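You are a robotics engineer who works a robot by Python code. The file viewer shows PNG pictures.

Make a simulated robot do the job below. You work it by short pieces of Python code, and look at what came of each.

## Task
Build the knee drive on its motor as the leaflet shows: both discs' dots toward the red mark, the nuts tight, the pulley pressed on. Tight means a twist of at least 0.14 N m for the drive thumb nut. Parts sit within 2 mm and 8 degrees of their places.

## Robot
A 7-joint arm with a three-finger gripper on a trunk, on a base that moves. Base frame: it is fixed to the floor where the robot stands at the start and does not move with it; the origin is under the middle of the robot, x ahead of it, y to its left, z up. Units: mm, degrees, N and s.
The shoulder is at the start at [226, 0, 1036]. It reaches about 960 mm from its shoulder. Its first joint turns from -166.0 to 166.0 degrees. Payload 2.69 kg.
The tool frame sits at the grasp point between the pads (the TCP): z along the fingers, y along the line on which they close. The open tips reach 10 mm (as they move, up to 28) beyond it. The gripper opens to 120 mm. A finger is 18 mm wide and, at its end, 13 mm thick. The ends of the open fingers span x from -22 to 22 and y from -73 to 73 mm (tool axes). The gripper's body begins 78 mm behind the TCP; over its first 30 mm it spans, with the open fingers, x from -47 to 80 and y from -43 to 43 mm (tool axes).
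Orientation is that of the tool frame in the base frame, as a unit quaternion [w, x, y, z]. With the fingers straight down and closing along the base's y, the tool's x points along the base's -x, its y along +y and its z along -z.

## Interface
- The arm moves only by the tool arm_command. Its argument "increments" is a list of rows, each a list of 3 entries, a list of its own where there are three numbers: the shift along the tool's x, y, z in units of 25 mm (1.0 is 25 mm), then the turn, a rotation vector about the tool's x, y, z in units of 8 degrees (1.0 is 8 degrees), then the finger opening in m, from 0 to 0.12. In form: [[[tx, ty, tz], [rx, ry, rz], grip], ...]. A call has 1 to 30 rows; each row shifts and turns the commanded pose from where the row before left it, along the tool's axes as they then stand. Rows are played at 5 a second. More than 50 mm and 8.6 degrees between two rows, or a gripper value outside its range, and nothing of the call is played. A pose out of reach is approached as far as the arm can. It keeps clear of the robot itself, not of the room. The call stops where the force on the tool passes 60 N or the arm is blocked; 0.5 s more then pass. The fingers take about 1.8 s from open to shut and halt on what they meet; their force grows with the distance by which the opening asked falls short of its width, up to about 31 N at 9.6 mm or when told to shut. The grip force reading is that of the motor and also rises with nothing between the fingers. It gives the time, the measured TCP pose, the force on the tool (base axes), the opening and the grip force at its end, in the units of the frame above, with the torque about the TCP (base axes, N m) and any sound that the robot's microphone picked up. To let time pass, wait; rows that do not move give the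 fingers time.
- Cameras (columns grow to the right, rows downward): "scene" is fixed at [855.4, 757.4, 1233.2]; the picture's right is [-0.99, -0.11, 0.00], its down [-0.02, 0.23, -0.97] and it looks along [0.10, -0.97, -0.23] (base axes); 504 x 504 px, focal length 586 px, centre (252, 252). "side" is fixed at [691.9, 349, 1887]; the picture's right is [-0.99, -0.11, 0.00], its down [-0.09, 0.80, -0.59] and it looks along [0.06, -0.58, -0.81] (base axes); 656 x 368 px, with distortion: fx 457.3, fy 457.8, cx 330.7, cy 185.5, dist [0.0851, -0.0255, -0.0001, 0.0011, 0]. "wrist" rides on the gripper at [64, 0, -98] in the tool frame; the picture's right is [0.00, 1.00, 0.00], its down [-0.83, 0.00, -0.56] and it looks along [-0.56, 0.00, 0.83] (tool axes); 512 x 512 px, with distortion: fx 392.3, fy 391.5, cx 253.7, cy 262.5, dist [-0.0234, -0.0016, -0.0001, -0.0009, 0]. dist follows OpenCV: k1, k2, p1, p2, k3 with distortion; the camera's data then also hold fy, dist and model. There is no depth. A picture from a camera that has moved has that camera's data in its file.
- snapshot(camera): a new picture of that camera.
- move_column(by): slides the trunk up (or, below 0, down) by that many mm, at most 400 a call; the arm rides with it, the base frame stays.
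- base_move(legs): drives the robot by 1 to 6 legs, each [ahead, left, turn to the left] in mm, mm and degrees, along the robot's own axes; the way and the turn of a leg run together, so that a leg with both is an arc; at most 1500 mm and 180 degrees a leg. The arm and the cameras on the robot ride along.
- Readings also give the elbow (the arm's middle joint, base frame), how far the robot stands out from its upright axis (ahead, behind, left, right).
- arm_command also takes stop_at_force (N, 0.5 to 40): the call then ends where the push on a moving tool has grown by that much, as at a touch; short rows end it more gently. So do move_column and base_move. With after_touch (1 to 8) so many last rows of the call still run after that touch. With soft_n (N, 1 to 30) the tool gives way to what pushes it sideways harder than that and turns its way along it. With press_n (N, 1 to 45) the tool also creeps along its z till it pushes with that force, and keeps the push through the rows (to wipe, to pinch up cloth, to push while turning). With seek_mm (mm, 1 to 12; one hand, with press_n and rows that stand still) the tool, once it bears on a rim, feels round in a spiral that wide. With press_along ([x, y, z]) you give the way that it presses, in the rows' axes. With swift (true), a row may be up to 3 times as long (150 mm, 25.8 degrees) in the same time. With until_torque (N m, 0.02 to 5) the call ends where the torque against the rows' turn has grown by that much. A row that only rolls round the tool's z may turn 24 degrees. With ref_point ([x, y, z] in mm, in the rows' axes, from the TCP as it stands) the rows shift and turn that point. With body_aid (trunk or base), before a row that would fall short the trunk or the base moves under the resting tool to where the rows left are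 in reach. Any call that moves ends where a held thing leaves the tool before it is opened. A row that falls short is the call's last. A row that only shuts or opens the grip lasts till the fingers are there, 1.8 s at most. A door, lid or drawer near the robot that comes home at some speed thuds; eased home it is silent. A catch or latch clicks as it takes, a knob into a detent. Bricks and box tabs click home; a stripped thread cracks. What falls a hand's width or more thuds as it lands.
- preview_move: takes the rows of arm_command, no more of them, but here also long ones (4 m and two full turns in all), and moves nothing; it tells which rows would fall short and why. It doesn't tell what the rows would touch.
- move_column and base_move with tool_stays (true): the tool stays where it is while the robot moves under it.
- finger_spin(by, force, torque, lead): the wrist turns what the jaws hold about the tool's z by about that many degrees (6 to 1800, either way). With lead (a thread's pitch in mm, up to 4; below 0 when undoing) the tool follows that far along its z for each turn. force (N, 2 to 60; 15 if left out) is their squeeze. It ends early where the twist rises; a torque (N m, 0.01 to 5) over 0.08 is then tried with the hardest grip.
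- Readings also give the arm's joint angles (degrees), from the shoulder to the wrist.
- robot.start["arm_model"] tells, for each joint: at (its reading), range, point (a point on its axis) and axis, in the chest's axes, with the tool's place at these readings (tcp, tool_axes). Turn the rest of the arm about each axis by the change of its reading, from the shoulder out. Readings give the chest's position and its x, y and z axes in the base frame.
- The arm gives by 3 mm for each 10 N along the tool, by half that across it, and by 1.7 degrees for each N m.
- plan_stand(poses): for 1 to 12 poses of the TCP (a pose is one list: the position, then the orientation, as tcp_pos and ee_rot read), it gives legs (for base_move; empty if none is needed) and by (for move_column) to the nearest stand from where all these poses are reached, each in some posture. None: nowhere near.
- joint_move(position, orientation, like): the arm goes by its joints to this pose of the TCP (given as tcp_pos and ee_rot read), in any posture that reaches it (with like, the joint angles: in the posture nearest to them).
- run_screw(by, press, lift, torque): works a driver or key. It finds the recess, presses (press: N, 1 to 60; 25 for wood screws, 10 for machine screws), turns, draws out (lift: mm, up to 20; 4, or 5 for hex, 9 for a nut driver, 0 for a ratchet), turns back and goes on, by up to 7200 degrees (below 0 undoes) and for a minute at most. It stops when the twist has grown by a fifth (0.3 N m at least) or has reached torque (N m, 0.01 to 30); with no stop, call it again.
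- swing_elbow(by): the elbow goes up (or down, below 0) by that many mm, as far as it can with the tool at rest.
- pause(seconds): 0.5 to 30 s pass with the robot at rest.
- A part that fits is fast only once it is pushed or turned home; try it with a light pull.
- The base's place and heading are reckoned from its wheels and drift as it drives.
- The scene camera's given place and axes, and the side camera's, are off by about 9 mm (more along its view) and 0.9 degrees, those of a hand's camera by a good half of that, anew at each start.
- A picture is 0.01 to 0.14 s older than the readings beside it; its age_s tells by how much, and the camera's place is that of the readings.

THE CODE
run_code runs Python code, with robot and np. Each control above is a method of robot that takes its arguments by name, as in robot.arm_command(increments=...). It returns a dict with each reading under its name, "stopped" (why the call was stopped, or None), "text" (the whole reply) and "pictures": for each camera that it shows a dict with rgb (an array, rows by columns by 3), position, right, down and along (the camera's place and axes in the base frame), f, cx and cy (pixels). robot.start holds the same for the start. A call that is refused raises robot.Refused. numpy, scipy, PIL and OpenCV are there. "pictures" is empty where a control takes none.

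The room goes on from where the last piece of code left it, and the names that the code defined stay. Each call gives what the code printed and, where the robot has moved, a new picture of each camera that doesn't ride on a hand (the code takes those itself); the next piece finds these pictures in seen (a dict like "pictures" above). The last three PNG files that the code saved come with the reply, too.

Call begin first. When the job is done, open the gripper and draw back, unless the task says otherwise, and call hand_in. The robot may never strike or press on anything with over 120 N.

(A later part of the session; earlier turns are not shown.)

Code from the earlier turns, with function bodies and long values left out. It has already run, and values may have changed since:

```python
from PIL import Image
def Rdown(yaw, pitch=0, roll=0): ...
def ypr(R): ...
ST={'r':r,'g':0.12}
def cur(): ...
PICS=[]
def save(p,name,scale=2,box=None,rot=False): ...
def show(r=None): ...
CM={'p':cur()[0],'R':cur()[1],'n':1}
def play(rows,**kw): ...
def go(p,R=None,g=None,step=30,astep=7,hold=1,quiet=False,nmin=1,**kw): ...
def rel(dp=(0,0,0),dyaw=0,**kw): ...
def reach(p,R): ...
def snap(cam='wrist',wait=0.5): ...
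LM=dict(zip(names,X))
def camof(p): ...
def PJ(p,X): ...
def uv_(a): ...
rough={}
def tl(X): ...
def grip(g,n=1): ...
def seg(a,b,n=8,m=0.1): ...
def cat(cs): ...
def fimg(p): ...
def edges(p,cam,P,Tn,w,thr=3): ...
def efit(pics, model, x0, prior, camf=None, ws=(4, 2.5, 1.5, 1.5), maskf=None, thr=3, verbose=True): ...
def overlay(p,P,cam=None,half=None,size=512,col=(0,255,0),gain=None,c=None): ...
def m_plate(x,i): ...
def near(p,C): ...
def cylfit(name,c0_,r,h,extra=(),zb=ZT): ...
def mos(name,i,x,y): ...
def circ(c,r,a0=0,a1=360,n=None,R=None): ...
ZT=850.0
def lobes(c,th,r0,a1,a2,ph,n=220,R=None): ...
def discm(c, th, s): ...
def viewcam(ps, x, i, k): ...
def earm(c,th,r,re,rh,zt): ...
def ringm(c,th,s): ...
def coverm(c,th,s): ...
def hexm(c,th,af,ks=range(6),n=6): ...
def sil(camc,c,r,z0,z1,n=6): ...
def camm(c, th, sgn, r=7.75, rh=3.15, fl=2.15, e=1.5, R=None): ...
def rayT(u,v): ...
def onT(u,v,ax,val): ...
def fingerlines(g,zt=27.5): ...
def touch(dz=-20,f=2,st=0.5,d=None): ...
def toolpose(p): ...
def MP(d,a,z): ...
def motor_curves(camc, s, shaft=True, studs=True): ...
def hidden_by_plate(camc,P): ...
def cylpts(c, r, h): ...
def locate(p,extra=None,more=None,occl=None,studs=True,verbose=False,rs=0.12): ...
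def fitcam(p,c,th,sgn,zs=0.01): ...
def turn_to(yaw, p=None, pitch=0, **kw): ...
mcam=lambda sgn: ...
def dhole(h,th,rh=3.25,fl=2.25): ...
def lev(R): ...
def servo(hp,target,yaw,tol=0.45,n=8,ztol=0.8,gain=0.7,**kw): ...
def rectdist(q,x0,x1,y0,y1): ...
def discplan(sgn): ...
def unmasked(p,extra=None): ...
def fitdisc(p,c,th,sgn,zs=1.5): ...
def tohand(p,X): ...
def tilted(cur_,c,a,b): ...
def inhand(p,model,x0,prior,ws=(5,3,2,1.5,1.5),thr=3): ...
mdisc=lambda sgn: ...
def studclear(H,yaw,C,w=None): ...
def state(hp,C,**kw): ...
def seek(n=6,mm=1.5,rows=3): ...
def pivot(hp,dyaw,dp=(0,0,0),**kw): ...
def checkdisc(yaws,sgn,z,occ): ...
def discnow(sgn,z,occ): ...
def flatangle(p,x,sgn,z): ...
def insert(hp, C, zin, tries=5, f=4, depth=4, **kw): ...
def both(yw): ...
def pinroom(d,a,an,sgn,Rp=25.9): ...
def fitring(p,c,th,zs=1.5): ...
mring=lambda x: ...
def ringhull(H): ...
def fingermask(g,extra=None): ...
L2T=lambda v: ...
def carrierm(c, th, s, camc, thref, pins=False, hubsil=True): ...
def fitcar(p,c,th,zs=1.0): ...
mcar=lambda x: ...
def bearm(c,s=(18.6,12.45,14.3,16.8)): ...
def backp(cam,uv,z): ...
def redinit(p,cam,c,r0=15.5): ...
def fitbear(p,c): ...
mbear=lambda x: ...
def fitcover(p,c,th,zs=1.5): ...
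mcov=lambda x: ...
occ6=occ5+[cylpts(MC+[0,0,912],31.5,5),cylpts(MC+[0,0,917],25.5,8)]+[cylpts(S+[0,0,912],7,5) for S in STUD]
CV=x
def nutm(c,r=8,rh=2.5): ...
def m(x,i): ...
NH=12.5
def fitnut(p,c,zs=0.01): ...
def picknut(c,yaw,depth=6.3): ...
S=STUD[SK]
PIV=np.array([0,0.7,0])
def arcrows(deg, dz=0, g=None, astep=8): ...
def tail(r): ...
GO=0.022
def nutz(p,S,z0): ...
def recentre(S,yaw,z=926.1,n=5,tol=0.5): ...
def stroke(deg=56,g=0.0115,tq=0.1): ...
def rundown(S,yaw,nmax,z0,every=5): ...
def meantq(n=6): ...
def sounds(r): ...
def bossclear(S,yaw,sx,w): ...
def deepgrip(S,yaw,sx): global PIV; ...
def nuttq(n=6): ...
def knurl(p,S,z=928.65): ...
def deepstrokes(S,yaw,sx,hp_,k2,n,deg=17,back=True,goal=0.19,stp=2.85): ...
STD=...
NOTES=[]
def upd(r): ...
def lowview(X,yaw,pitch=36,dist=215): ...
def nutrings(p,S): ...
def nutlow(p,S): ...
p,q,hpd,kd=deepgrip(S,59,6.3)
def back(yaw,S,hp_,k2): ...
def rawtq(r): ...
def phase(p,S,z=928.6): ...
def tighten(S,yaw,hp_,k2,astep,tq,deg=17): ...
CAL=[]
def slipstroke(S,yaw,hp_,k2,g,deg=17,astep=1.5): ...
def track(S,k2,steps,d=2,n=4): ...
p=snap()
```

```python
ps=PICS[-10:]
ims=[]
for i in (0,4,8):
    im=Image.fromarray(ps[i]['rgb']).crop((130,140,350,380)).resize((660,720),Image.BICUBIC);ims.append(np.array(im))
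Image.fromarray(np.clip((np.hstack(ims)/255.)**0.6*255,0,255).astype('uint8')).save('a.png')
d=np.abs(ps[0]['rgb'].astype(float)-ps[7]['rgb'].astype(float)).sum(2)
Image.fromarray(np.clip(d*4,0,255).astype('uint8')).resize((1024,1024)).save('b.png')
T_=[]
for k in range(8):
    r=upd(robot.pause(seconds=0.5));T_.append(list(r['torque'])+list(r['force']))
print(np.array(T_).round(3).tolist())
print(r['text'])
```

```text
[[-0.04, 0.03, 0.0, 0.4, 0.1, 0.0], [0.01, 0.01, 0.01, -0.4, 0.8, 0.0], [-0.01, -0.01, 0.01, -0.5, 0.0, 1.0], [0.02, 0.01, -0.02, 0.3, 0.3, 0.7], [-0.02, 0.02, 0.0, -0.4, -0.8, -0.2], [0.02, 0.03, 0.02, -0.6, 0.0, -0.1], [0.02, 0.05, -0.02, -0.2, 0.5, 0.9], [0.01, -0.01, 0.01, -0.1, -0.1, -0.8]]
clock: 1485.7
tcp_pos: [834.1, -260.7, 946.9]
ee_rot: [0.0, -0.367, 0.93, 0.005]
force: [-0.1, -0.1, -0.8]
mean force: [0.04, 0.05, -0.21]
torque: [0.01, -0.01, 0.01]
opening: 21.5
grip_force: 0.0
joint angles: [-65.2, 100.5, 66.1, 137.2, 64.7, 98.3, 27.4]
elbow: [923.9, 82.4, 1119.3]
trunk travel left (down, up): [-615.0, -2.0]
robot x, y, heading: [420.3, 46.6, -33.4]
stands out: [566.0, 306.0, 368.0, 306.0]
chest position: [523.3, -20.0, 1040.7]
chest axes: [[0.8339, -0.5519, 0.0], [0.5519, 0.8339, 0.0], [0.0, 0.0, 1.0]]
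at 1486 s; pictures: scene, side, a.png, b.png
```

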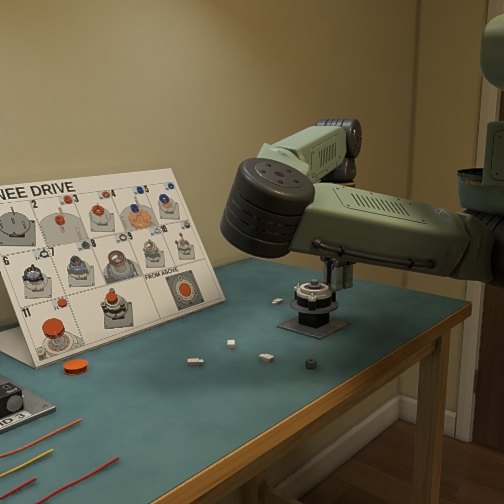

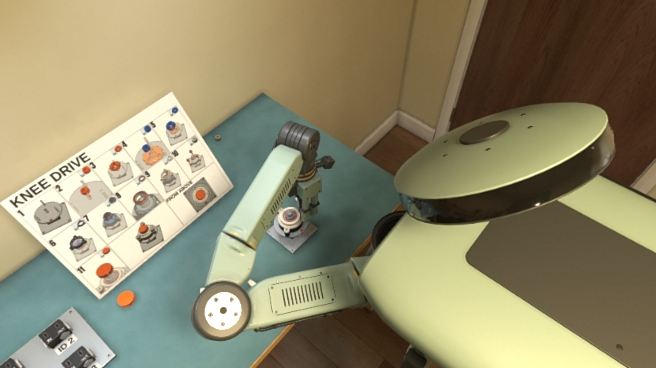

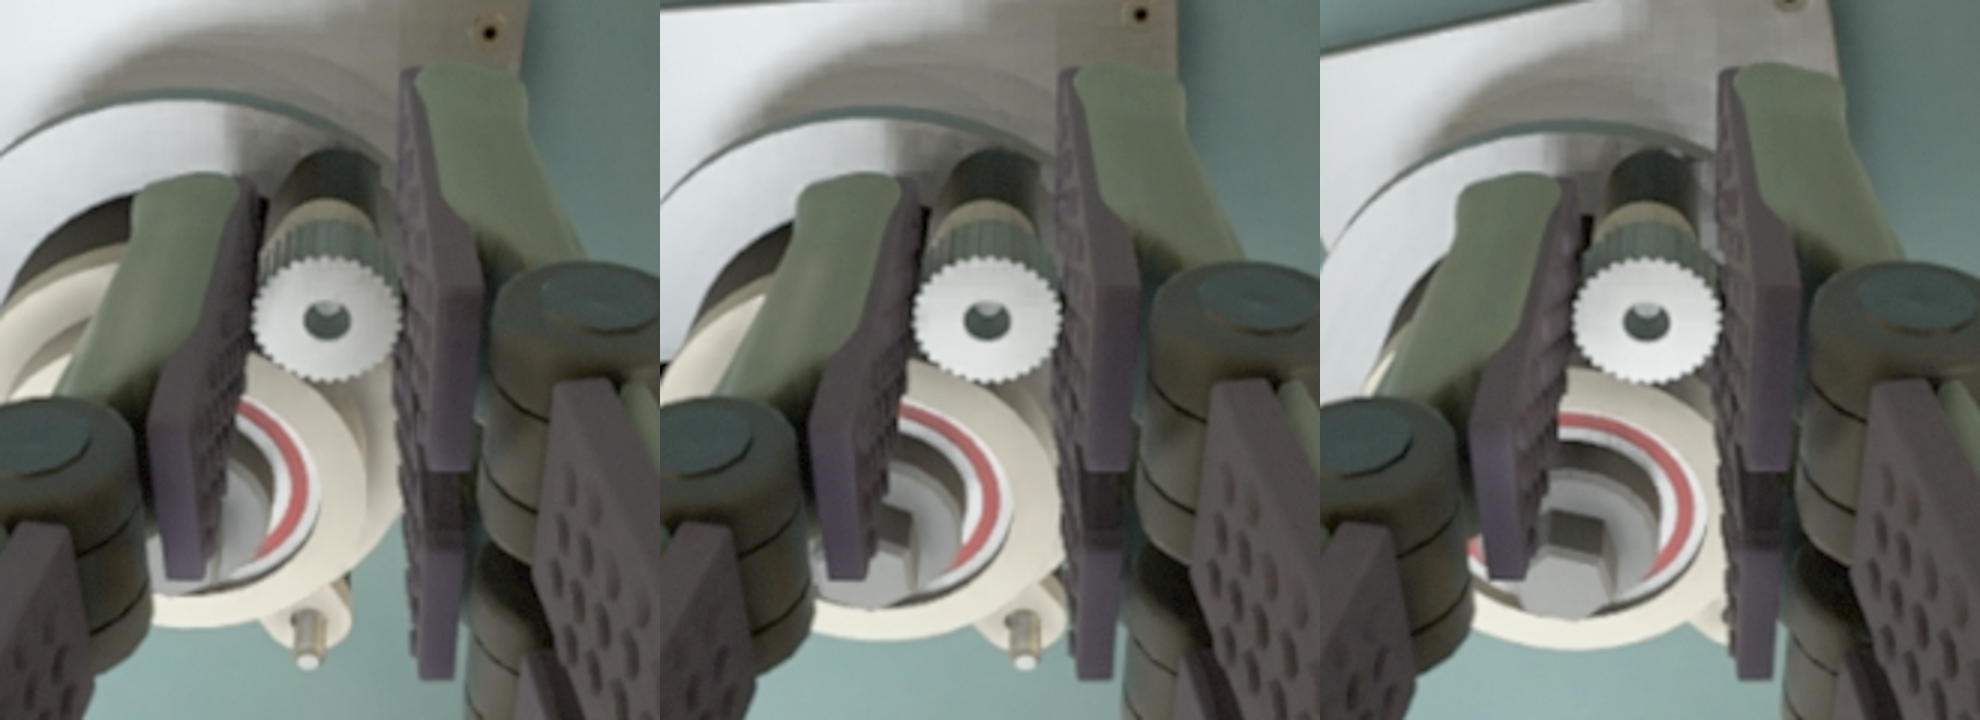

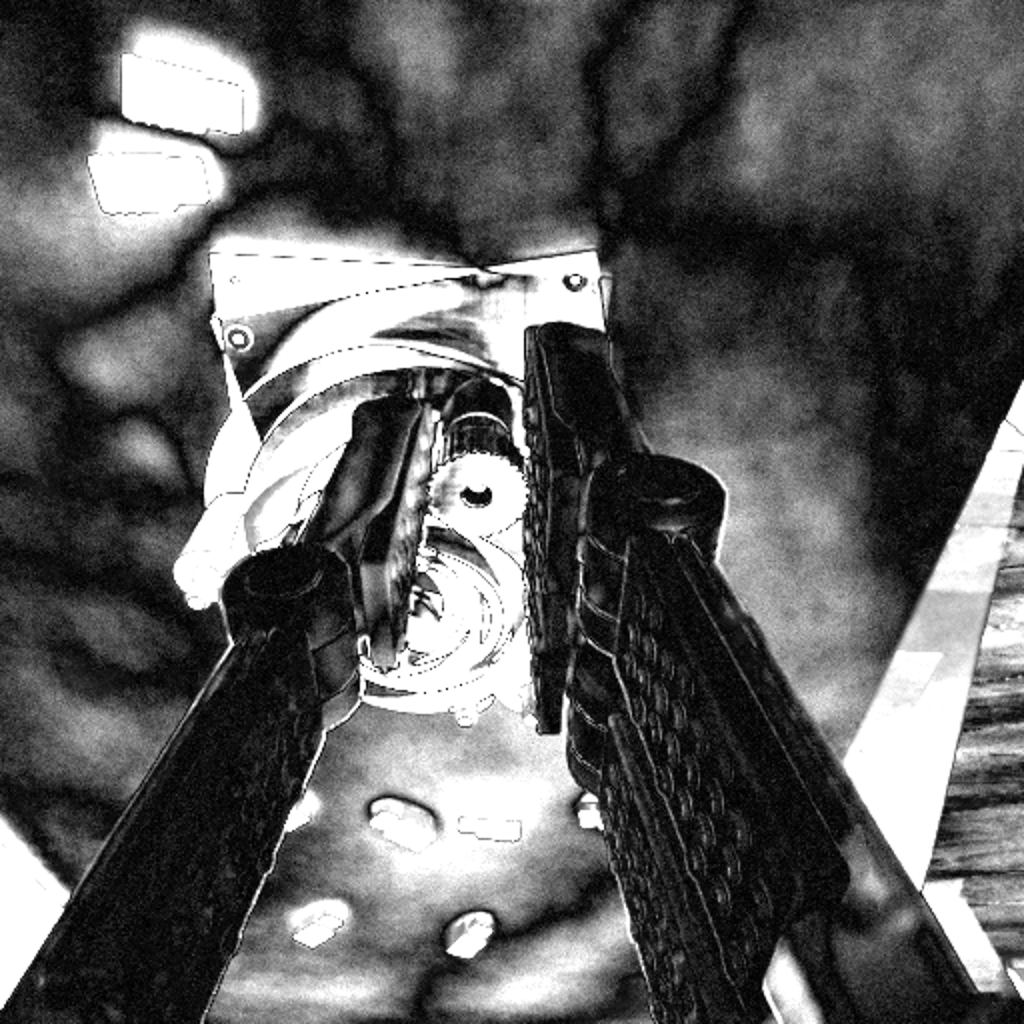

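```python
for yaw in [47,51,55,59]:
    p=back(yaw,S,hpd,kd);ph0=phase(p,S)[1];h0=tohand(p,S+[0,0,928.6])
    grip(0.0,3);T_=[];F_=[];O_=[]
    for k in range(8):
        r=upd(robot.pause(seconds=0.5));T_.append(rawtq(r));F_.append(r['force']);O_.append(r['opening'])
    p=snap(wait=0);tp,tR=locate(p,**kd);h=tohand(p,S+[0,0,928.6])
    print(yaw,round(ypr(tR)[0],2),'phase',ph0,'->',phase(p,S)[1],'h',h0.round(2),h.round(2),'tq',np.round(T_,2).tolist(),'mean',round(np.mean(T_),3),'Fh',lev(tR).inv().apply(np.mean(F_,0)).round(1),'op',np.mean(O_).round(2))
grip(GO,1)
```

```text
47 46.7 phase 7.75 -> 7.82 h [  6.7    0.09 -17.77] [  7.22  -0.13 -17.75] tq [0.03, -0.0, -0.02, -0.01, -0.01, 0.0, 0.01, -0.0] mean 0.001 Fh [-1.8  2.3 -0.2] op 16.4
51 50.69 phase 7.85 -> 7.8 h [  5.89   0.9  -17.81] [  6.69  -0.08 -17.83] tq [0.02, -0.01, -0.02, -0.03, -0.03, -0.01, 0.02, -0.02] mean -0.01 Fh [-0.1  1.6 -0.2] op 16.9
55 55.41 phase 7.98 -> 8.05 h [  6.04   0.36 -17.94] [  6.11  -0.06 -17.91] tq [0.01, -0.0, -0.02, 0.04, -0.03, -0.04, 0.01, -0.02] mean -0.006 Fh [ 0.   0.2 -0.1] op 17.0
59 59.21 phase 7.93 -> 8.0 h [  6.16  -0.41 -17.91] [  6.14  -0.08 -17.86] tq [0.03, 0.01, -0.01, -0.03, 0.01, 0.0, -0.0, 0.0] mean 0.002 Fh [ 0.2 -0.8 -0.1] op 17.2
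at 1517 s; pictures: scene, side
```

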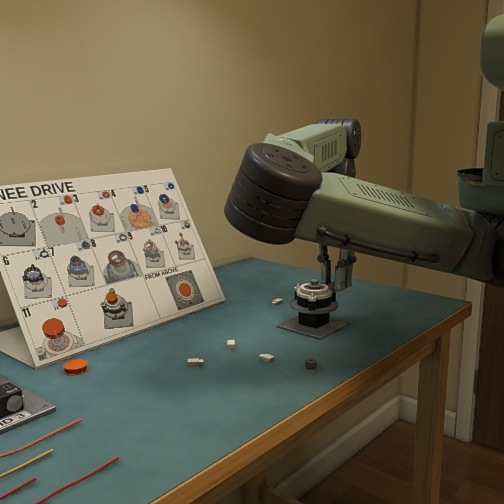

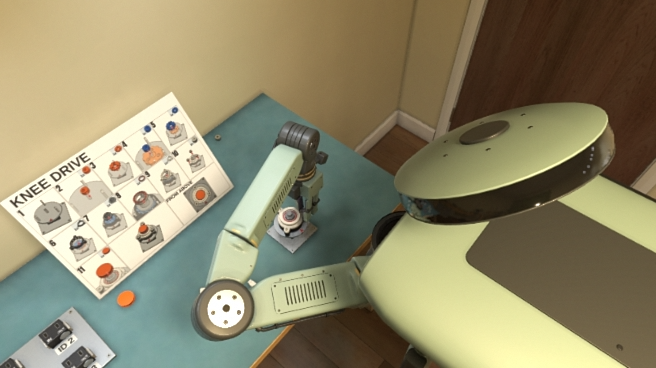

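```python
def track(S,k2,steps,d=2,n=4,first=True,astep=2):
    out=[]
    for k in range(0 if first else 1,steps+1):
        T_=[];F_=[]
        if k: r=play(arcrows(d,0,astep=astep));T_.append(rawtq(r))
        for j in range(n):
            r=upd(robot.pause(seconds=0.5));T_.append(rawtq(r));F_.append(r['force'])
        p=snap(wait=0);tp,tR=locate(p,**k2);ph=phase(p,S)
        h=tohand(p,S+[0,0,928.6])
        print(k,'yaw',round(ypr(tR)[0],2),'phase',ph[1],'tq',np.round(T_,2).tolist(),round(np.mean(T_),3),'Fh',lev(tR).inv().apply(np.mean(F_,0)).round(1),'h',h.round(2),'op',ST['r']['opening'])
        out.append((ypr(tR)[0],ph[1],np.mean(T_)))
    return p,out
grip(0.0,3)
p,o=track(S,kd,4)
grip(GO,1);grip(0.0,3)
p,o=track(S,kd,3)
grip(GO,1);p=snap();locate(p,**kd);print(phase(p,S))
```

```text
0 yaw 59.19 phase 7.99 tq [0.04, -0.01, 0.02, -0.02] 0.009 Fh [ 2.5 -0.2 -0.2] h [  5.65  -0.09 -17.8 ] op 17.3
1 yaw 57.23 phase 7.76 tq [0.09, 0.08, 0.05, 0.03, 0.03] 0.055 Fh [ 1.7 -2.2  0.6] h [  5.92  -0.09 -17.84] op 17.3
2 yaw 55.23 phase 7.76 tq [0.11, 0.06, 0.05, 0.04, -0.0] 0.052 Fh [ 0.4 -4.3 -0. ] h [  5.89  -0.1  -17.8 ] op 16.9
3 yaw 52.87 phase 7.71 tq [-0.0, -0.05, 0.04, -0.03, -0.02] -0.012 Fh [ 3.4 -2.8  0.4] h [  5.67   0.   -17.72] op 16.9
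4 yaw 51.07 phase 7.7 tq [-0.0, 0.02, 0.0, -0.02, -0.02] -0.004 Fh [ 2.8 -2.7  0.5] h [  5.45   0.04 -17.64] op 16.9
0 yaw 50.96 phase 7.79 tq [-0.05, -0.06, -0.02, -0.05] -0.041 Fh [-0.4  1.   5.2] h [  5.41  -0.02 -22.24] op 16.8
1 yaw 49.07 phase 7.78 tq [0.06, 0.06, 0.02, 0.01, 0.02] 0.033 Fh [ 2.1 -0.7 10.2] h [  5.27  -0.03 -22.06] op 16.3
2 yaw 47.21 phase 7.63 tq [0.09, 0.06, 0.04, 0.07, 0.02] 0.056 Fh [ 1.4 -1.3  9.6] h [  5.3   -0.01 -21.93] op 16.3
3 yaw 45.11 phase 7.28 tq [0.16, 0.07, 0.03, 0.02, 0.03] 0.061 Fh [ 1.5 -0.9  9.7] h [  5.3    0.03 -21.77] op 16.3
!! resync [0.43 1.07 7.99]
(30, 7.33, 22318, array([-0. ,  0.3]))
at 1546 s; pictures: scene, side
```

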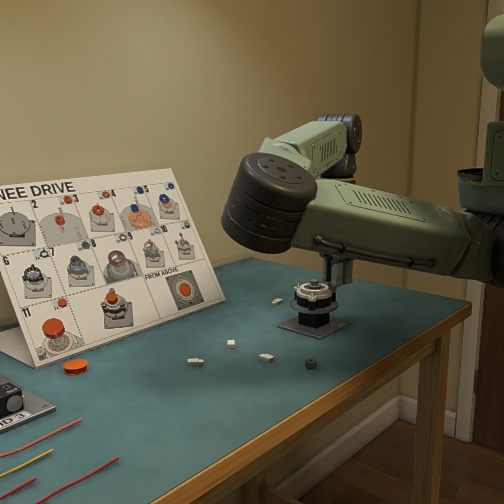

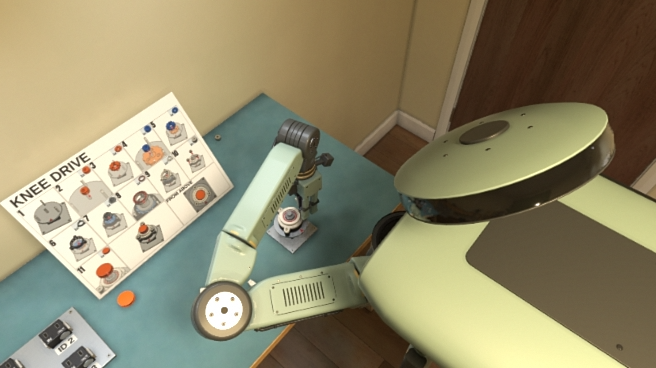

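```python
print(NOTES[-5:])
print(ST['r']['text'])
for q in PICS[-11:]: print(q['id'],q['tcp'][0],q['cmd'][0].round(1),ypr(q['tcp'][1]).round(1),q['open'])
p,q=state(hpd,S,**kd);save(p,'w',1.5)
```

```text
[]
clock: 1545.6
tcp_pos: [835.1, -259.9, 955.2]
ee_rot: [0.002, -0.384, 0.923, 0.002]
force: [-1.0, -0.2, -0.5]
mean force: [0.29, 0.06, -0.1]
torque: [0.02, 0.02, 0.01]
opening: 21.6
grip_force: 0.1
joint angles: [-65.5, 101.3, 64.9, 136.8, 63.8, 98.5, 25.6]
elbow: [924.1, 81.5, 1122.1]
trunk travel left (down, up): [-615.0, -2.0]
robot x, y, heading: [420.3, 46.6, -33.4]
stands out: [565.0, 306.0, 367.0, 306.0]
chest position: [523.3, -20.0, 1040.7]
chest axes: [[0.8339, -0.5519, 0.0], [0.5519, 0.8339, 0.0], [0.0, 0.0, 1.0]]
413 [ 836.  -261.6  946.9] [ 835.6 -261.9  947.1] [59.2  0.4  0.5] 17.2
414 [ 836.  -262.1  946.1] [ 835.6 -261.8  946.7] [59.2  0.6  0.6] 17.3
415 [ 835.7 -262.2  946.1] [ 835.5 -261.8  946.6] [57.2  0.5  0.2] 17.3
416 [ 835.6 -262.   946.2] [ 835.3 -261.7  946.6] [55.3  0.3  0.3] 16.9
417 [ 835.5 -261.7  946.2] [ 835.1 -261.5  946.6] [53.   0.4  0.2] 16.9
418 [ 834.7 -260.6  945.4] [ 834.9 -261.4  946.6] [51.2  0.5  0.2] 16.9
419 [ 835.5 -261.4  950.2] [ 835.1 -261.4  947.3] [51.   0.1  0.5] 16.8
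420 [ 835.3 -261.2  950. ] [ 834.9 -261.3  947.3] [49.1  0.6  0.1] 16.3
421 [ 835.1 -261.   949.9] [ 834.7 -261.1  947.3] [47.3  0.6 -0. ] 16.3
422 [ 835.1 -261.   949.7] [ 834.6 -261.   947.3] [45.2  0.3  0.1] 16.3
423 [ 835.1 -259.9  955.2] [ 835.  -259.9  955.3] [45.2  0.3  0.1] 21.6
  at [  0.79   0.97 926.93] ypr [45.14  0.    0.11] F [0.3, -0.5, 1.1] cmd-true [-0.12  0.3   0.87]
at 1546 s; pictures: scene, side, w.png
```

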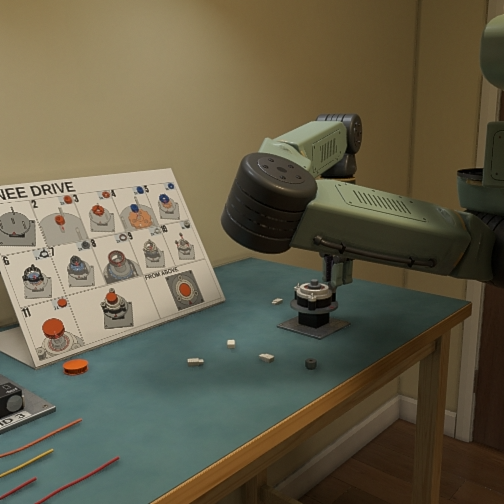

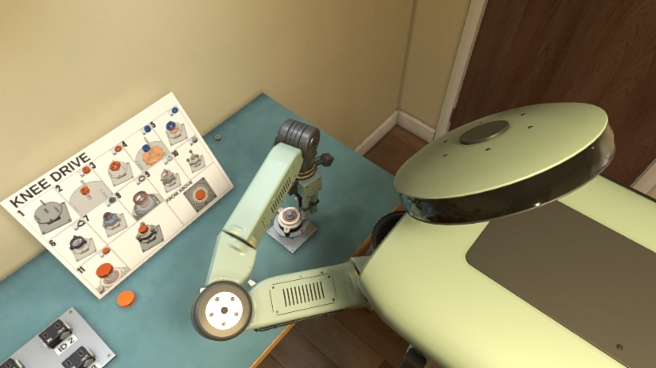

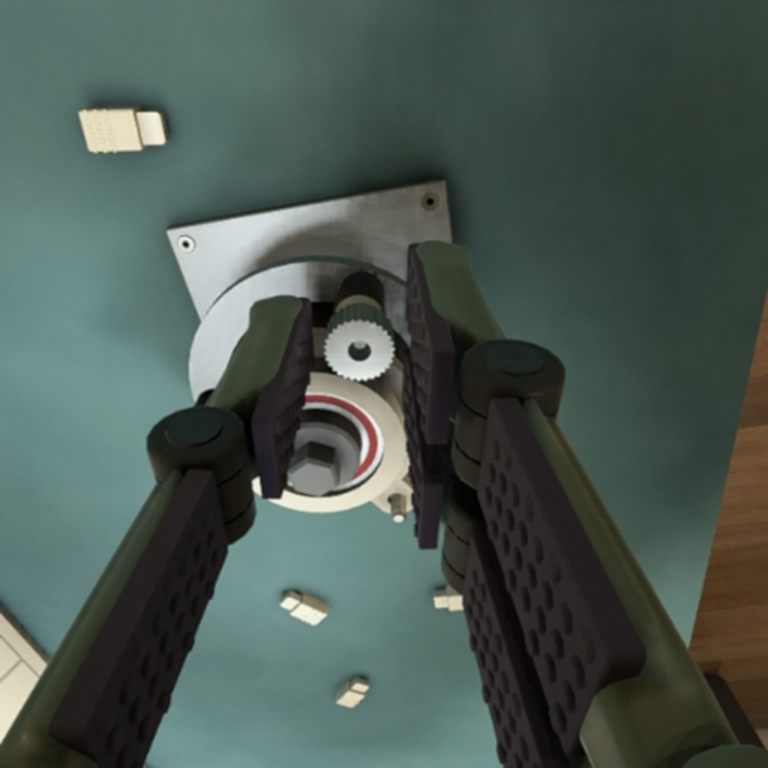

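```python
print(STD)
for y in (59,55,51,47,43): print(y,[round(bossclear(S,y,sx,w),1) for sx in (5.4,6.3) for w in (8.5,11)])
p,q,hpd,kd=deepgrip(S,55,6.3)
def z_(tag):
    r=ST['r'];print(tag,r['clock'],r['tcp_pos'],r['force'],r['opening'],r['stopped'],r['chest position'],r['elbow'])
z_('start')
for k in range(2):
    grip(0.0,3);z_('shut')
    upd(robot.pause(seconds=1));z_('pause')
    grip(GO,1);z_('open')
    upd(robot.pause(seconds=1));z_('pause')
```

```text
('clock', 'tcp_pos', 'ee_rot', 'force', 'torque', 'opening', 'grip_force', 'joint angles', 'elbow', 'trunk travel', 'robot x', 'stands out', 'chest', 'joints allow', 'stopped in row')
59 [np.float64(1.1), np.float64(1.1), np.float64(2.0), np.float64(2.0)]
55 [np.float64(2.4), np.float64(2.4), np.float64(3.3), np.float64(3.3)]
51 [np.float64(3.6), np.float64(3.6), np.float64(4.2), np.float64(4.5)]
47 [np.float64(2.4), np.float64(4.4), np.float64(3.0), np.float64(4.9)]
43 [np.float64(1.1), np.float64(3.0), np.float64(1.7), np.float64(3.6)]
!! resync [-0.7 -1.3 -8.2]
  servo e [ 0.08 -0.42  5.  ] yaw 0.43 tilt [0.08 0.18] F [-0.8, 0.0, -0.2] cmd-true [-0.3  -0.1  -0.59]
  servo e [ 0.18 -0.42 -0.63] yaw -0.03 tilt [-0.32 -0.16] F [1.0, -0.1, -0.1] cmd-true [-0.32 -0.29 -0.73]
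  at [  0.03  -0.52 919.94] ypr [55.01 -0.27 -0.15] F [-0.8, -1.0, 0.4] cmd-true [-0.51  0.45 -0.16]
start 1553.3 [834.7, -262.4, 948.5] [-0.8, -1.0, 0.4] 21.6 None [523.3, -20.0, 1040.7] [920.8, 88.5, 1127.2]
shut 1554.5 [834.4, -262.2, 946.2] [1.1, 0.3, 0.4] 16.8 None [523.4, -20.0, 1040.7] [917.8, 84.8, 1130.2]
pause 1555.5 [834.4, -262.2, 946.2] [1.0, 0.7, 0.2] 16.8 None [523.4, -20.0, 1040.7] [917.8, 84.8, 1130.2]
open 1556.1 [834.4, -262.2, 946.2] [0.6, 0.8, 0.5] 22.1 None [523.3, -20.0, 1040.7] [917.8, 84.8, 1130.2]
pause 1557.1 [834.4, -262.2, 946.2] [-0.7, 0.5, -0.8] 22.1 None [523.3, -20.0, 1040.7] [917.8, 84.8, 1130.2]
shut 1558.3 [834.4, -262.2, 946.2] [-0.2, 0.0, -0.4] 17.0 None [523.3, -20.0, 1040.7] [917.8, 84.8, 1130.2]
pause 1559.3 [834.4, -262.2, 946.2] [-0.4, -0.6, -0.2] 17.0 None [523.3, -20.0, 1040.7] [917.8, 84.8, 1130.2]
open 1559.9 [834.5, -262.2, 946.2] [0.0, -0.4, 0.1] 22.1 None [523.3, -20.0, 1040.7] [915.4, 85.1, 1130.6]
pause 1560.9 [834.4, -262.2, 946.2] [-0.4, -0.2, -0.4] 22.1 None [523.3, -20.0, 1040.7] [915.4, 85.1, 1130.6]
at 1561 s; pictures: scene, side
```

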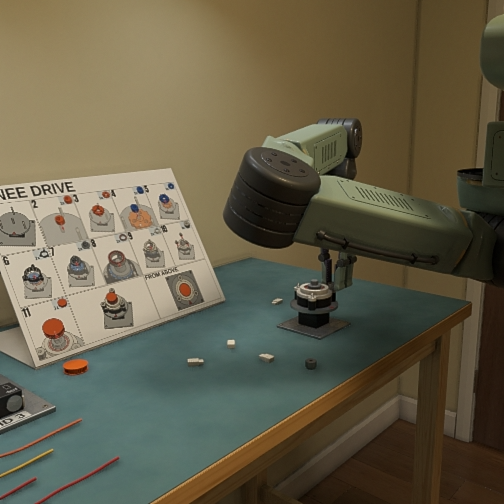

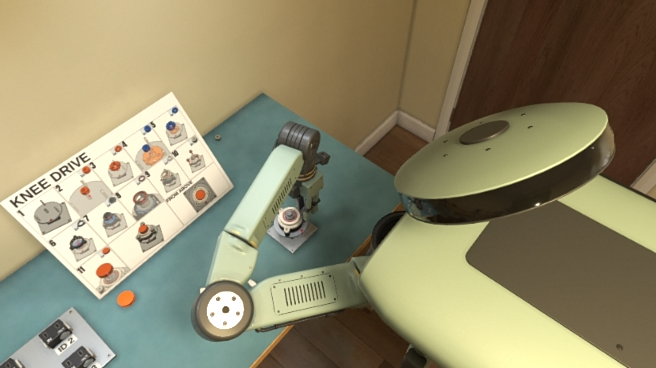

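```python
def back2(yaw,S,hp_,k2,z=919.6):
    grip(GO,1);grip(GO,2)
    y=ypr(CM['R'])[0];play(arcrows(-((yaw-y+180)%360-180),0,astep=4)+[[[0,0,0],[0,0,0],GO]])
    for k in range(4):
        p=snap();tp,tR=locate(p,**k2);e=S+[0,0,z]-(tp+lev(tR).apply(hp_))
        if np.abs(e).max()<0.6 or k==3: break
        rel(e*0.6,quiet=True)
    return p
def tqstroke(S,yaw,hp_,k2,deg,tq,astep=0.5,g=0.0):
    p=back2(yaw,S,hp_,k2);ph=phase(p,S)[1];y0=ypr(toolpose(p)[1])[0]
    grip(g,3);t0=rawtq(ST['r'])
    r=play(arcrows(deg,0,astep=astep),until_torque=tq);t1=rawtq(r)
    p=snap(wait=0);tp,tR=locate(p,**k2);ph1=phase(p,S)[1];h=tohand(p,S+[0,0,928.6])
    print('yaw',round(y0,1),'->',round(ypr(tR)[0],1),'phase',ph,'->',ph1,'tq',t0,t1,'Fh',lev(tR).inv().apply(r['force']).round(1),'h',h.round(1),'op',r['opening'],'| stop',tq,r['stopped'])
    return r
def setsx(sx):
    global PIV,hpd,kd
    hpd=np.array([sx,0.1,-27.5]);PIV=np.array([-sx,0.1,0])
    kd=dict(extra=[cylpts([-sx,0,18],9,12.5)],occl=occ6,more=coverm(CV[:3],CV[3],CV[6:]),studs=False)
setsx(6.8)
print([(y,round(float(bossclear(S,y,6.8,8.3)),1)) for y in range(34,68,3)])
r=tqstroke(S,55,hpd,kd,15,0.15)
print(r['text'])
```

```text
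[(34, -0.6), (37, 0.2), (40, 1.1), (43, 1.9), (46, 2.8), (49, 3.7), (52, 4.6), (55, 3.8), (58, 2.8), (61, 1.8), (64, 0.7), (67, -0.4)]
yaw 55.0 -> 41.8 phase 7.47 -> 5.87 tq 0.001 -0.01 Fh [-1.2  0.   0.3] h [  6.8  -0.6 -18. ] op 16.4 | stop 0.15 stopped in row 27: the torque grew by the amount asked; the commanded pose is now the measured one
clock: 1571.0
tcp_pos: [833.4, -260.2, 947.6]
ee_rot: [0.0, -0.359, 0.933, -0.003]
force: [-0.9, -0.8, 0.3]
torque: [-0.04, -0.04, -0.01]
opening: 16.4
grip_force: 31.2
joint angles: [-65.6, 100.0, 65.6, 137.8, 65.2, 98.2, 28.2]
elbow: [922.0, 83.7, 1115.6]
joints allow a turn about the tool's z of: [150.0, -90.0]
trunk travel left (down, up): [-615.0, -2.0]
robot x, y, heading: [420.3, 46.6, -33.4]
stands out: [564.0, 306.0, 370.0, 306.0]
chest position: [523.3, -20.0, 1040.6]
chest axes: [[0.8339, -0.5519, 0.0], [0.5519, 0.8339, 0.0], [0.0, 0.0, 1.0]]
stopped in row 27: the torque grew by the amount asked; the commanded pose is now the measured one
at 1571 s; pictures: scene, side
```

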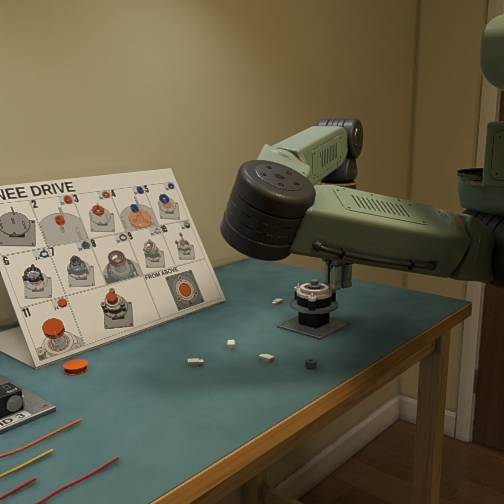

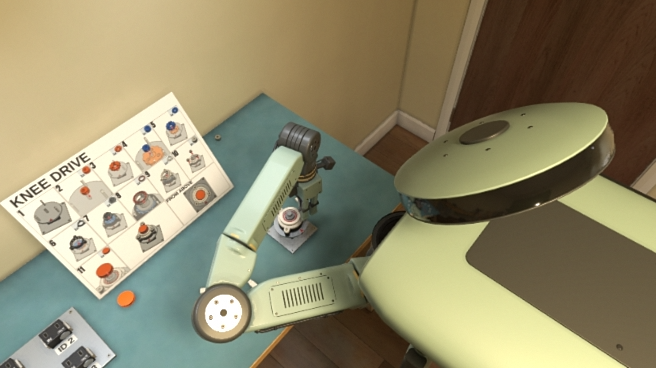

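```python
setsx(8.5)
print([(y,round(float(bossclear(S,y,8.5,8.3)),1)) for y in range(28,74,3)])
r=tqstroke(S,44,hpd,kd,11,0.19,astep=0.4)
p=snap();save(p,'w',2.5,box=(110,120,400,400))
```

```text
[(28, -0.6), (31, 0.1), (34, 0.8), (37, 1.6), (40, 2.4), (43, 3.2), (46, 4.0), (49, 4.8), (52, 5.6), (55, 5.5), (58, 4.5), (61, 3.5), (64, 2.4), (67, 1.2), (70, 0.1), (73, -0.9)]
yaw 43.8 -> 33.7 phase 5.94 -> 10.5 tq 0.004 0.153 Fh [ 3.7 -1.5  0.1] h [  9.   -0.3 -17.6] op 16.4 | stop 0.19 None
at 1589 s; pictures: scene, side, w.png
```

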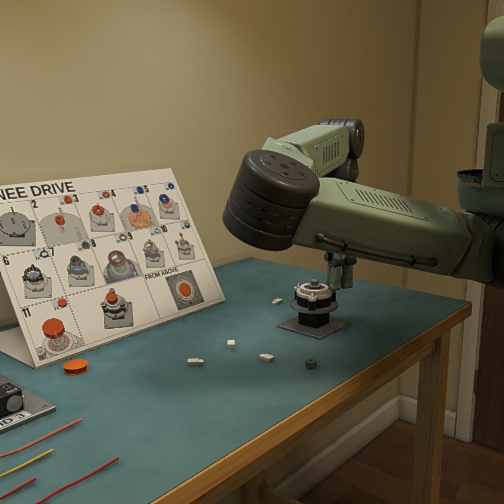

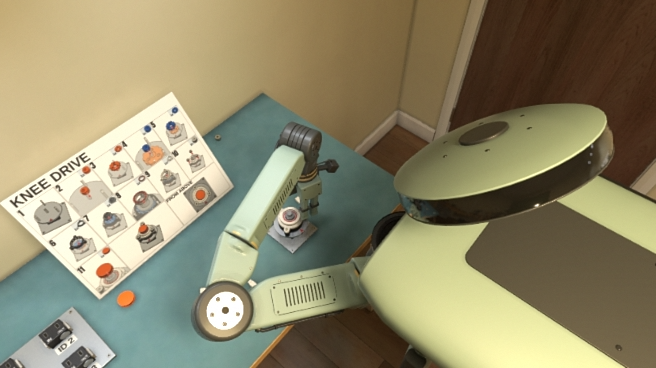

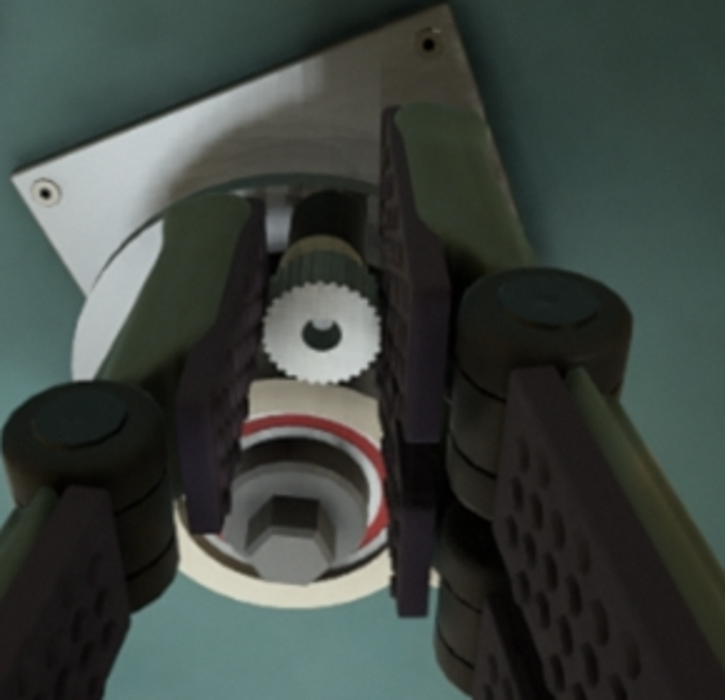

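```python
r=tqstroke(S,68,hpd,kd,15,0.2,astep=0.5)
```

```text
yaw 68.3 -> 54.2 phase 10.26 -> 9.68 tq 0.005 0.212 Fh [ 1.8 -2.7  0.4] h [  8.2  -0.2 -18.1] op 16.2 | stop 0.2 None
at 1605 s; pictures: scene, side
```

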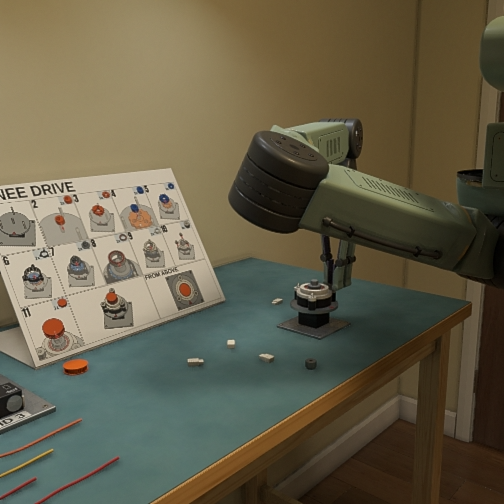

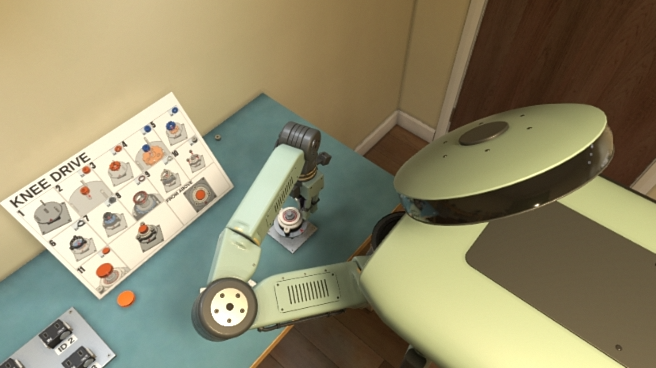

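```python
p,o=track(S,kd,5,d=2.5,n=2,first=True,astep=0.5)
```

```text
0 yaw 53.4 phase 8.92 tq [0.09, 0.04] 0.062 Fh [ 1.8 -1.9 -0.5] h [  8.23  -0.19 -18.15] op 16.2
1 yaw 51.01 phase 6.74 tq [0.19, 0.09, 0.08] 0.121 Fh [ 2.6 -1.8  0.6] h [  8.23  -0.18 -18.1 ] op 16.2
2 yaw 48.05 phase 4.16 tq [0.19, 0.08, 0.06] 0.113 Fh [ 0.5 -4.5  0.2] h [  8.31  -0.27 -18.13] op 16.2
3 yaw 45.57 phase 1.98 tq [0.23, 0.04, 0.08] 0.114 Fh [ 2.1 -5.5  0.4] h [  8.26  -0.27 -18.01] op 16.6
4 yaw 43.07 phase 0.08 tq [0.04, 0.06, 0.05] 0.05 Fh [ 2.4 -2.4  1.4] h [  8.64  -0.58 -17.78] op 16.6
5 yaw 40.67 phase 10.06 tq [0.13, 0.08, 0.08] 0.094 Fh [ 2.7 -2.6 -0. ] h [  8.73  -0.69 -17.79] op 16.6
at 1618 s; pictures: scene, side
```

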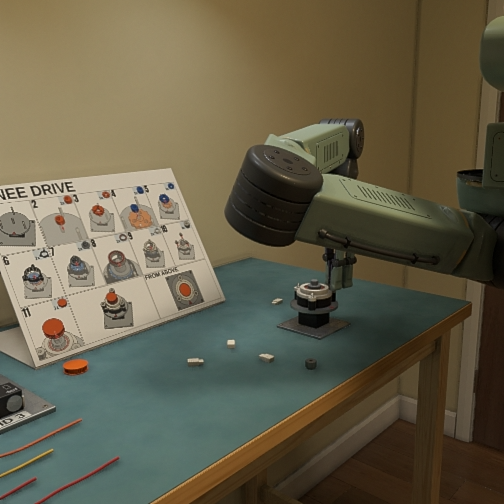

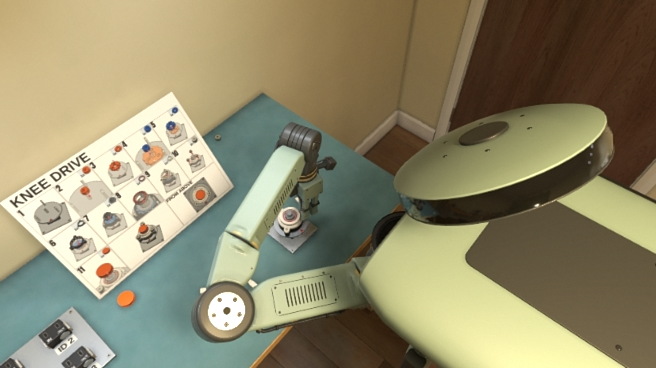

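```python
for k in range(3):
    r=play(arcrows(1.5,0,astep=0.38));print(rawtq(r),r['torque'],r['force'])
p=snap();locate(p,**kd);print(phase(p,S))
grip(GO,1);grip(GO,2);p=snap();locate(p,**kd);print(phase(p,S),'top',nutz(p,S,928.6))
r=touch(30,4,1.2);show()
```

```text
0.104 [0.03, -0.17, 0.06] [6.6, -1.3, 0.6]
0.187 [-0.16, -0.11, 0.17] [2.5, -0.5, -0.6]
0.096 [-0.18, -0.06, 0.07] [1.0, -3.0, 0.3]
(30, 6.27, 22093, array([-0.7, -0. ]))
(30, 6.35, 24163, array([-0.8,  0.4])) top 927.0968244634003
t 1628.3 pos [830.3, -259.1, 976.3] ypr [36.25 -0.11 -0.33] F [-0.9, 0.3, 0.3] Tq [0.0, 0.01, 0.02] open 21.5 gf 0.0 elb [911.4, 86.1, 1141.4] stop None
at 1628 s; pictures: scene, side
```

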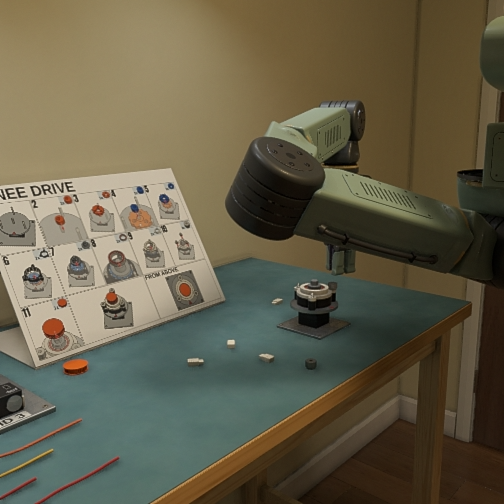

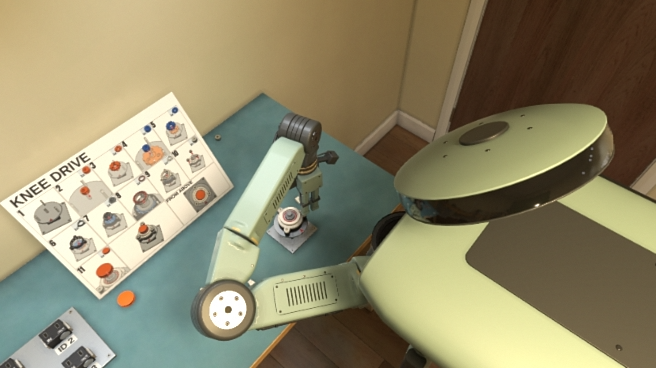

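```python
rel([0,0,15],quiet=True)
c=LM['nC']
for yaw in (0,36,70,110,150):
    print(yaw,reach([c[0],c[1],877],Rdown(yaw))[:300].replace('\n',' | '))
print({k:v for k,v in LM.items()})
print(rough)
```

```text
0 every row is in reach
36 would fall short: row 3 (row 3: joint 4 at its end (1 is at the shoulder); short by 29.0 mm and 0.0 degrees; another posture of the arm reaches the last pose; with body_aid the robot looks for a place from which the rows are in reach)
70 would fall short: row 3 (row 3: joint 4 at its end (1 is at the shoulder); short by 29.0 mm and 4.0 degrees; another posture of the arm reaches the last pose; with body_aid the robot looks for a place from which the rows are in reach)
110 every row is in reach
150 every row is in reach
{'FL': array([ 860.27, -182.64,  856.64]), 'FR': array([ 812.66, -252.  ,  856.56]), 'BR': array([ 882.03, -299.55,  856.76]), 'BL': array([ 929.6 , -230.21,  856.7 ]), 'nB': array([ 952.35, -303.43,  862.62]), 'nC': array([872.1 , -62.47, 862.92]), 'bd': array([ 914.79, -453.91,  858.54]), 'od': array([ 829.38, -539.54,  858.25]), 'tri': array([ 839.92, -219.65,  894.67])}
{'cover': array([ 988.61, -618.05,  862.77]), 'odisc': array([ 833.85, -517.31,  862.77]), 'bdisc': array([ 907.75, -432.77,  862.77]), 'ocam': array([1106.32, -579.17,  860.5 ]), 'nutA': array([1140.86, -532.16,  862.5 ]), 'w1': array([ 945.44, -357.08,  862.77]), 'w2': array([ 864.33, -332.42,  862.77]), 'nutB': array([ 951.48, -302.08,  862.77]), 'carrier': array([ 761.12, -328.59,  891.19]), 'motor': array([ 869.86, -237.93,  862.77]), 'bearing': array([1046.26, -200.4 ,  862.77]), 'bcam': array([1095.68, -118.58,  862.77]), 'w3': array([1004.53, -134.4 ,  862.77]), 'w4': array([939.92, -81.99, 862.77]), 'w5': array([1046.24,  -56.39,  862.77]), 'nutC':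 array([872.98, -63.82, 862.77]), 'pulley': array([1221.62,  -20.27,  862.77]), 'ring': array([1115.07,   19.07,  862.77]), 'leafBR': array([1049.45, -356.16,  862.77]), 'leafBL': array([1278.94,  -12.65,  862.77])}
at 1629 s; pictures: scene, side
```

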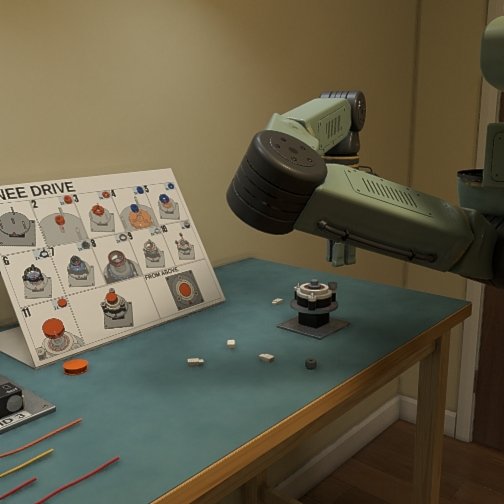

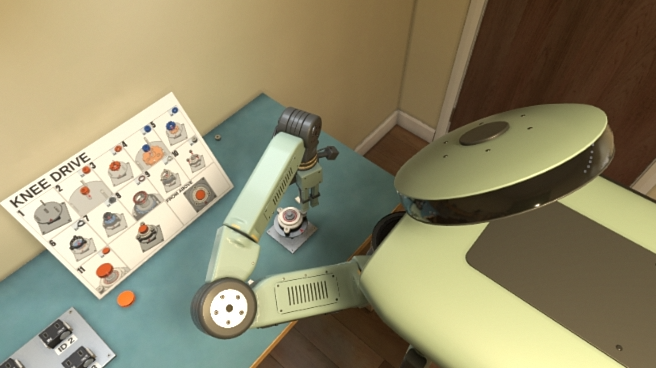

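```python
print(tl(rough['nutA']),tl(rough['ocam']),ZT,NH)
A=rough['nutA'].copy();hd=uv_(-34) if len(uv_(-34))==3 else np.r_[uv_(-34),0]
P=np.r_[A[:2],975]-hd*45
print(reach(P,Rdown(-34,6)),reach(np.r_[A[:2],880]-hd*9,Rdown(-34,6)))
turn_to(-34,[960,-400,1000],g=0.031)
go(P,Rdown(-34,6),step=20,stop_at_force=8)
p=snap();save(p,'w',1.5)
```

```text
[564.04 230.37 862.5 ] [561.84 172.08 860.5 ] 850.0 12.5
every row is in reach every row is in reach
t 1631.7 pos [956.9, -397.8, 1000.6] ypr [-33.97  -0.19  -0.18] F [0.1, 0.5, -0.4] Tq [0.03, 0.0, -0.01] open 31.0 gf 0.0 elb [951.9, -45.8, 1152.3] stop None
   err [-3.1  2.2  0.6] J [-44.0, 106.4, 74.2, 100.3, 70.4, 101.8, 119.8]
t 1639.5 pos [1103.4, -506.8, 974.0] ypr [-33.99   5.94  -0.22] F [0.2, -0.7, 0.4] Tq [0.02, -0.03, 0.02] open 31.0 gf 0.1 elb [946.9, -167.6, 1127.1] stop None
   err [-0.15  0.2  -1.  ] J [-24.0, 104.0, 84.3, 61.4, 83.8, 96.8, 142.0]
at 1640 s; pictures: scene, side, w.png
```

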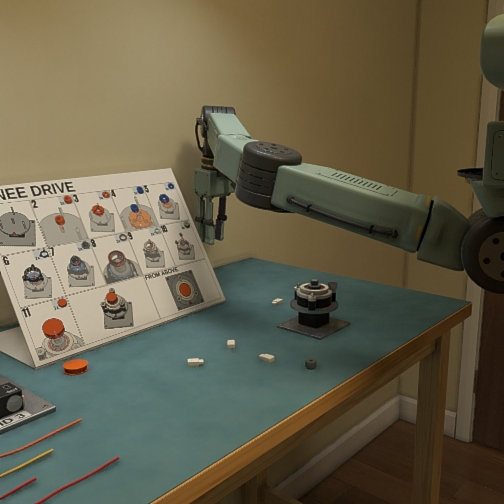

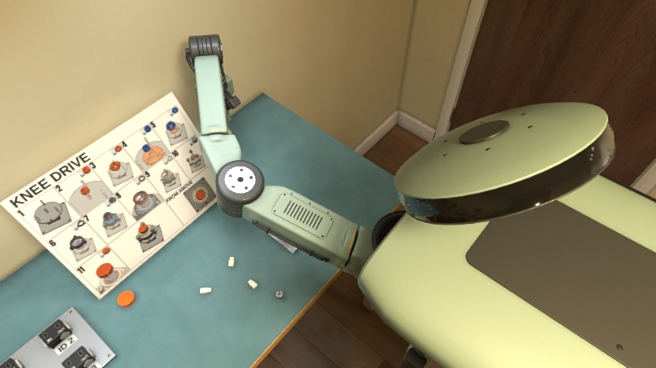

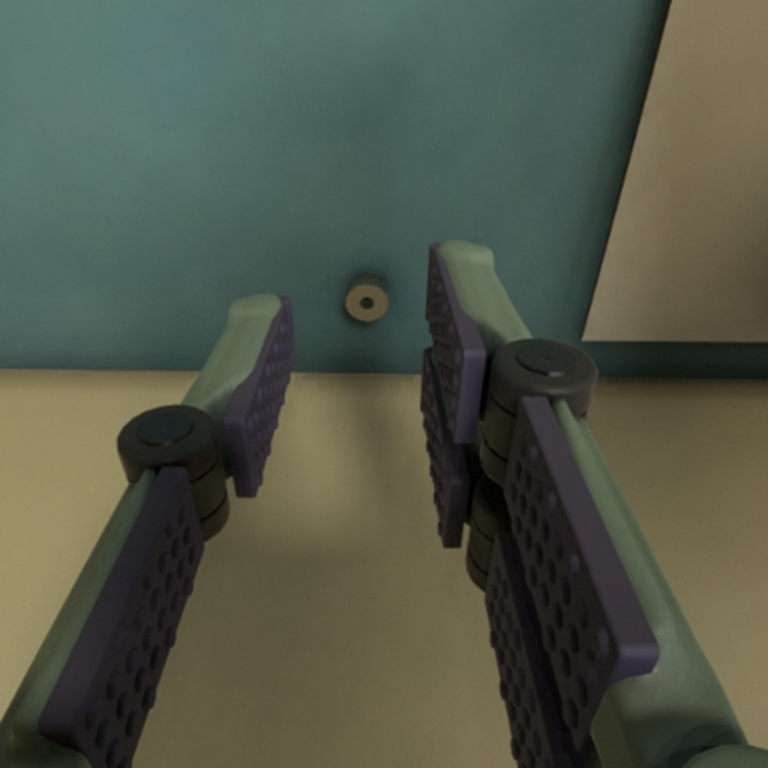

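```python
def onz(p,uv,z):
    c,R=camof(p)
    from scipy.optimize import least_squares
    s=least_squares(lambda x:PJ(p,np.array([[x[0],x[1],z]]))[0]-uv,cur()[0][:2]);return np.r_[s.x,z]
a0=onz(p,np.array([367,303])/1.5,862.5);print(a0,tl(a0))
print('table rear edge',[tl(onz(p,np.array(u)/1.5,850)) for u in ([100,369],[360,373],[700,378])])
A,im=fitnut(p,a0);print(A,tl(A))
Rp=Rdown(-34,7)
def tcp_for(X,R,hp): return np.array(X)-lev(R).apply(hp)
print(lev(Rp).apply([0,0,-27.5]),Rp.apply([0,0,27.5]))
P=np.r_[A[:2],885]-hd*6-Rp.apply([0,0,27.5])
go(P+[0,0,30]-hd*10,Rp,step=12,stop_at_force=4,quiet=True)
go(P,Rp,step=6,stop_at_force=4)
p=snap();A2,im=fitnut(p,A);print(A2,tl(A2),tohand(p,A2));save(p,'w',1.5)
```

```text
[1142.65 -533.03  862.5 ] [566.01 230.65 862.5 ]
table rear edge [array([610.37, 106.93, 850.  ]), array([611.27, 227.  , 850.  ]), array([612.18, 386.23, 850.  ])]
fit [1142.29 -533.16  862.5     0.04    0.  ] n 72 med 0.04 inl 1.0
[1142.29 -533.16  862.5 ] [565.78 230.35 862.5 ]
[  2.78  -1.87 -27.3 ] [  2.78  -1.87 -27.3 ]
t 1643.8 pos [1132.7, -528.3, 913.0] ypr [-34.04   7.04   0.12] F [0.4, -0.1, -0.5] Tq [0.0, 0.03, 0.0] open 31.0 gf 0.0 elb [942.6, -195.8, 1099.1] stop None
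   err [-1.83 -0.37  0.7 ] J [-19.6, 99.3, 88.0, 53.7, 87.6, 91.4, 146.3]
fit [1142.12 -532.1   862.5     0.      0.06] n 72 med 0.08 inl 0.99
[1142.12 -532.1   862.5 ] [565.05 231.13 862.5 ] [  3.43   1.49 -50.85]
at 1644 s; pictures: scene, side, w.png
```

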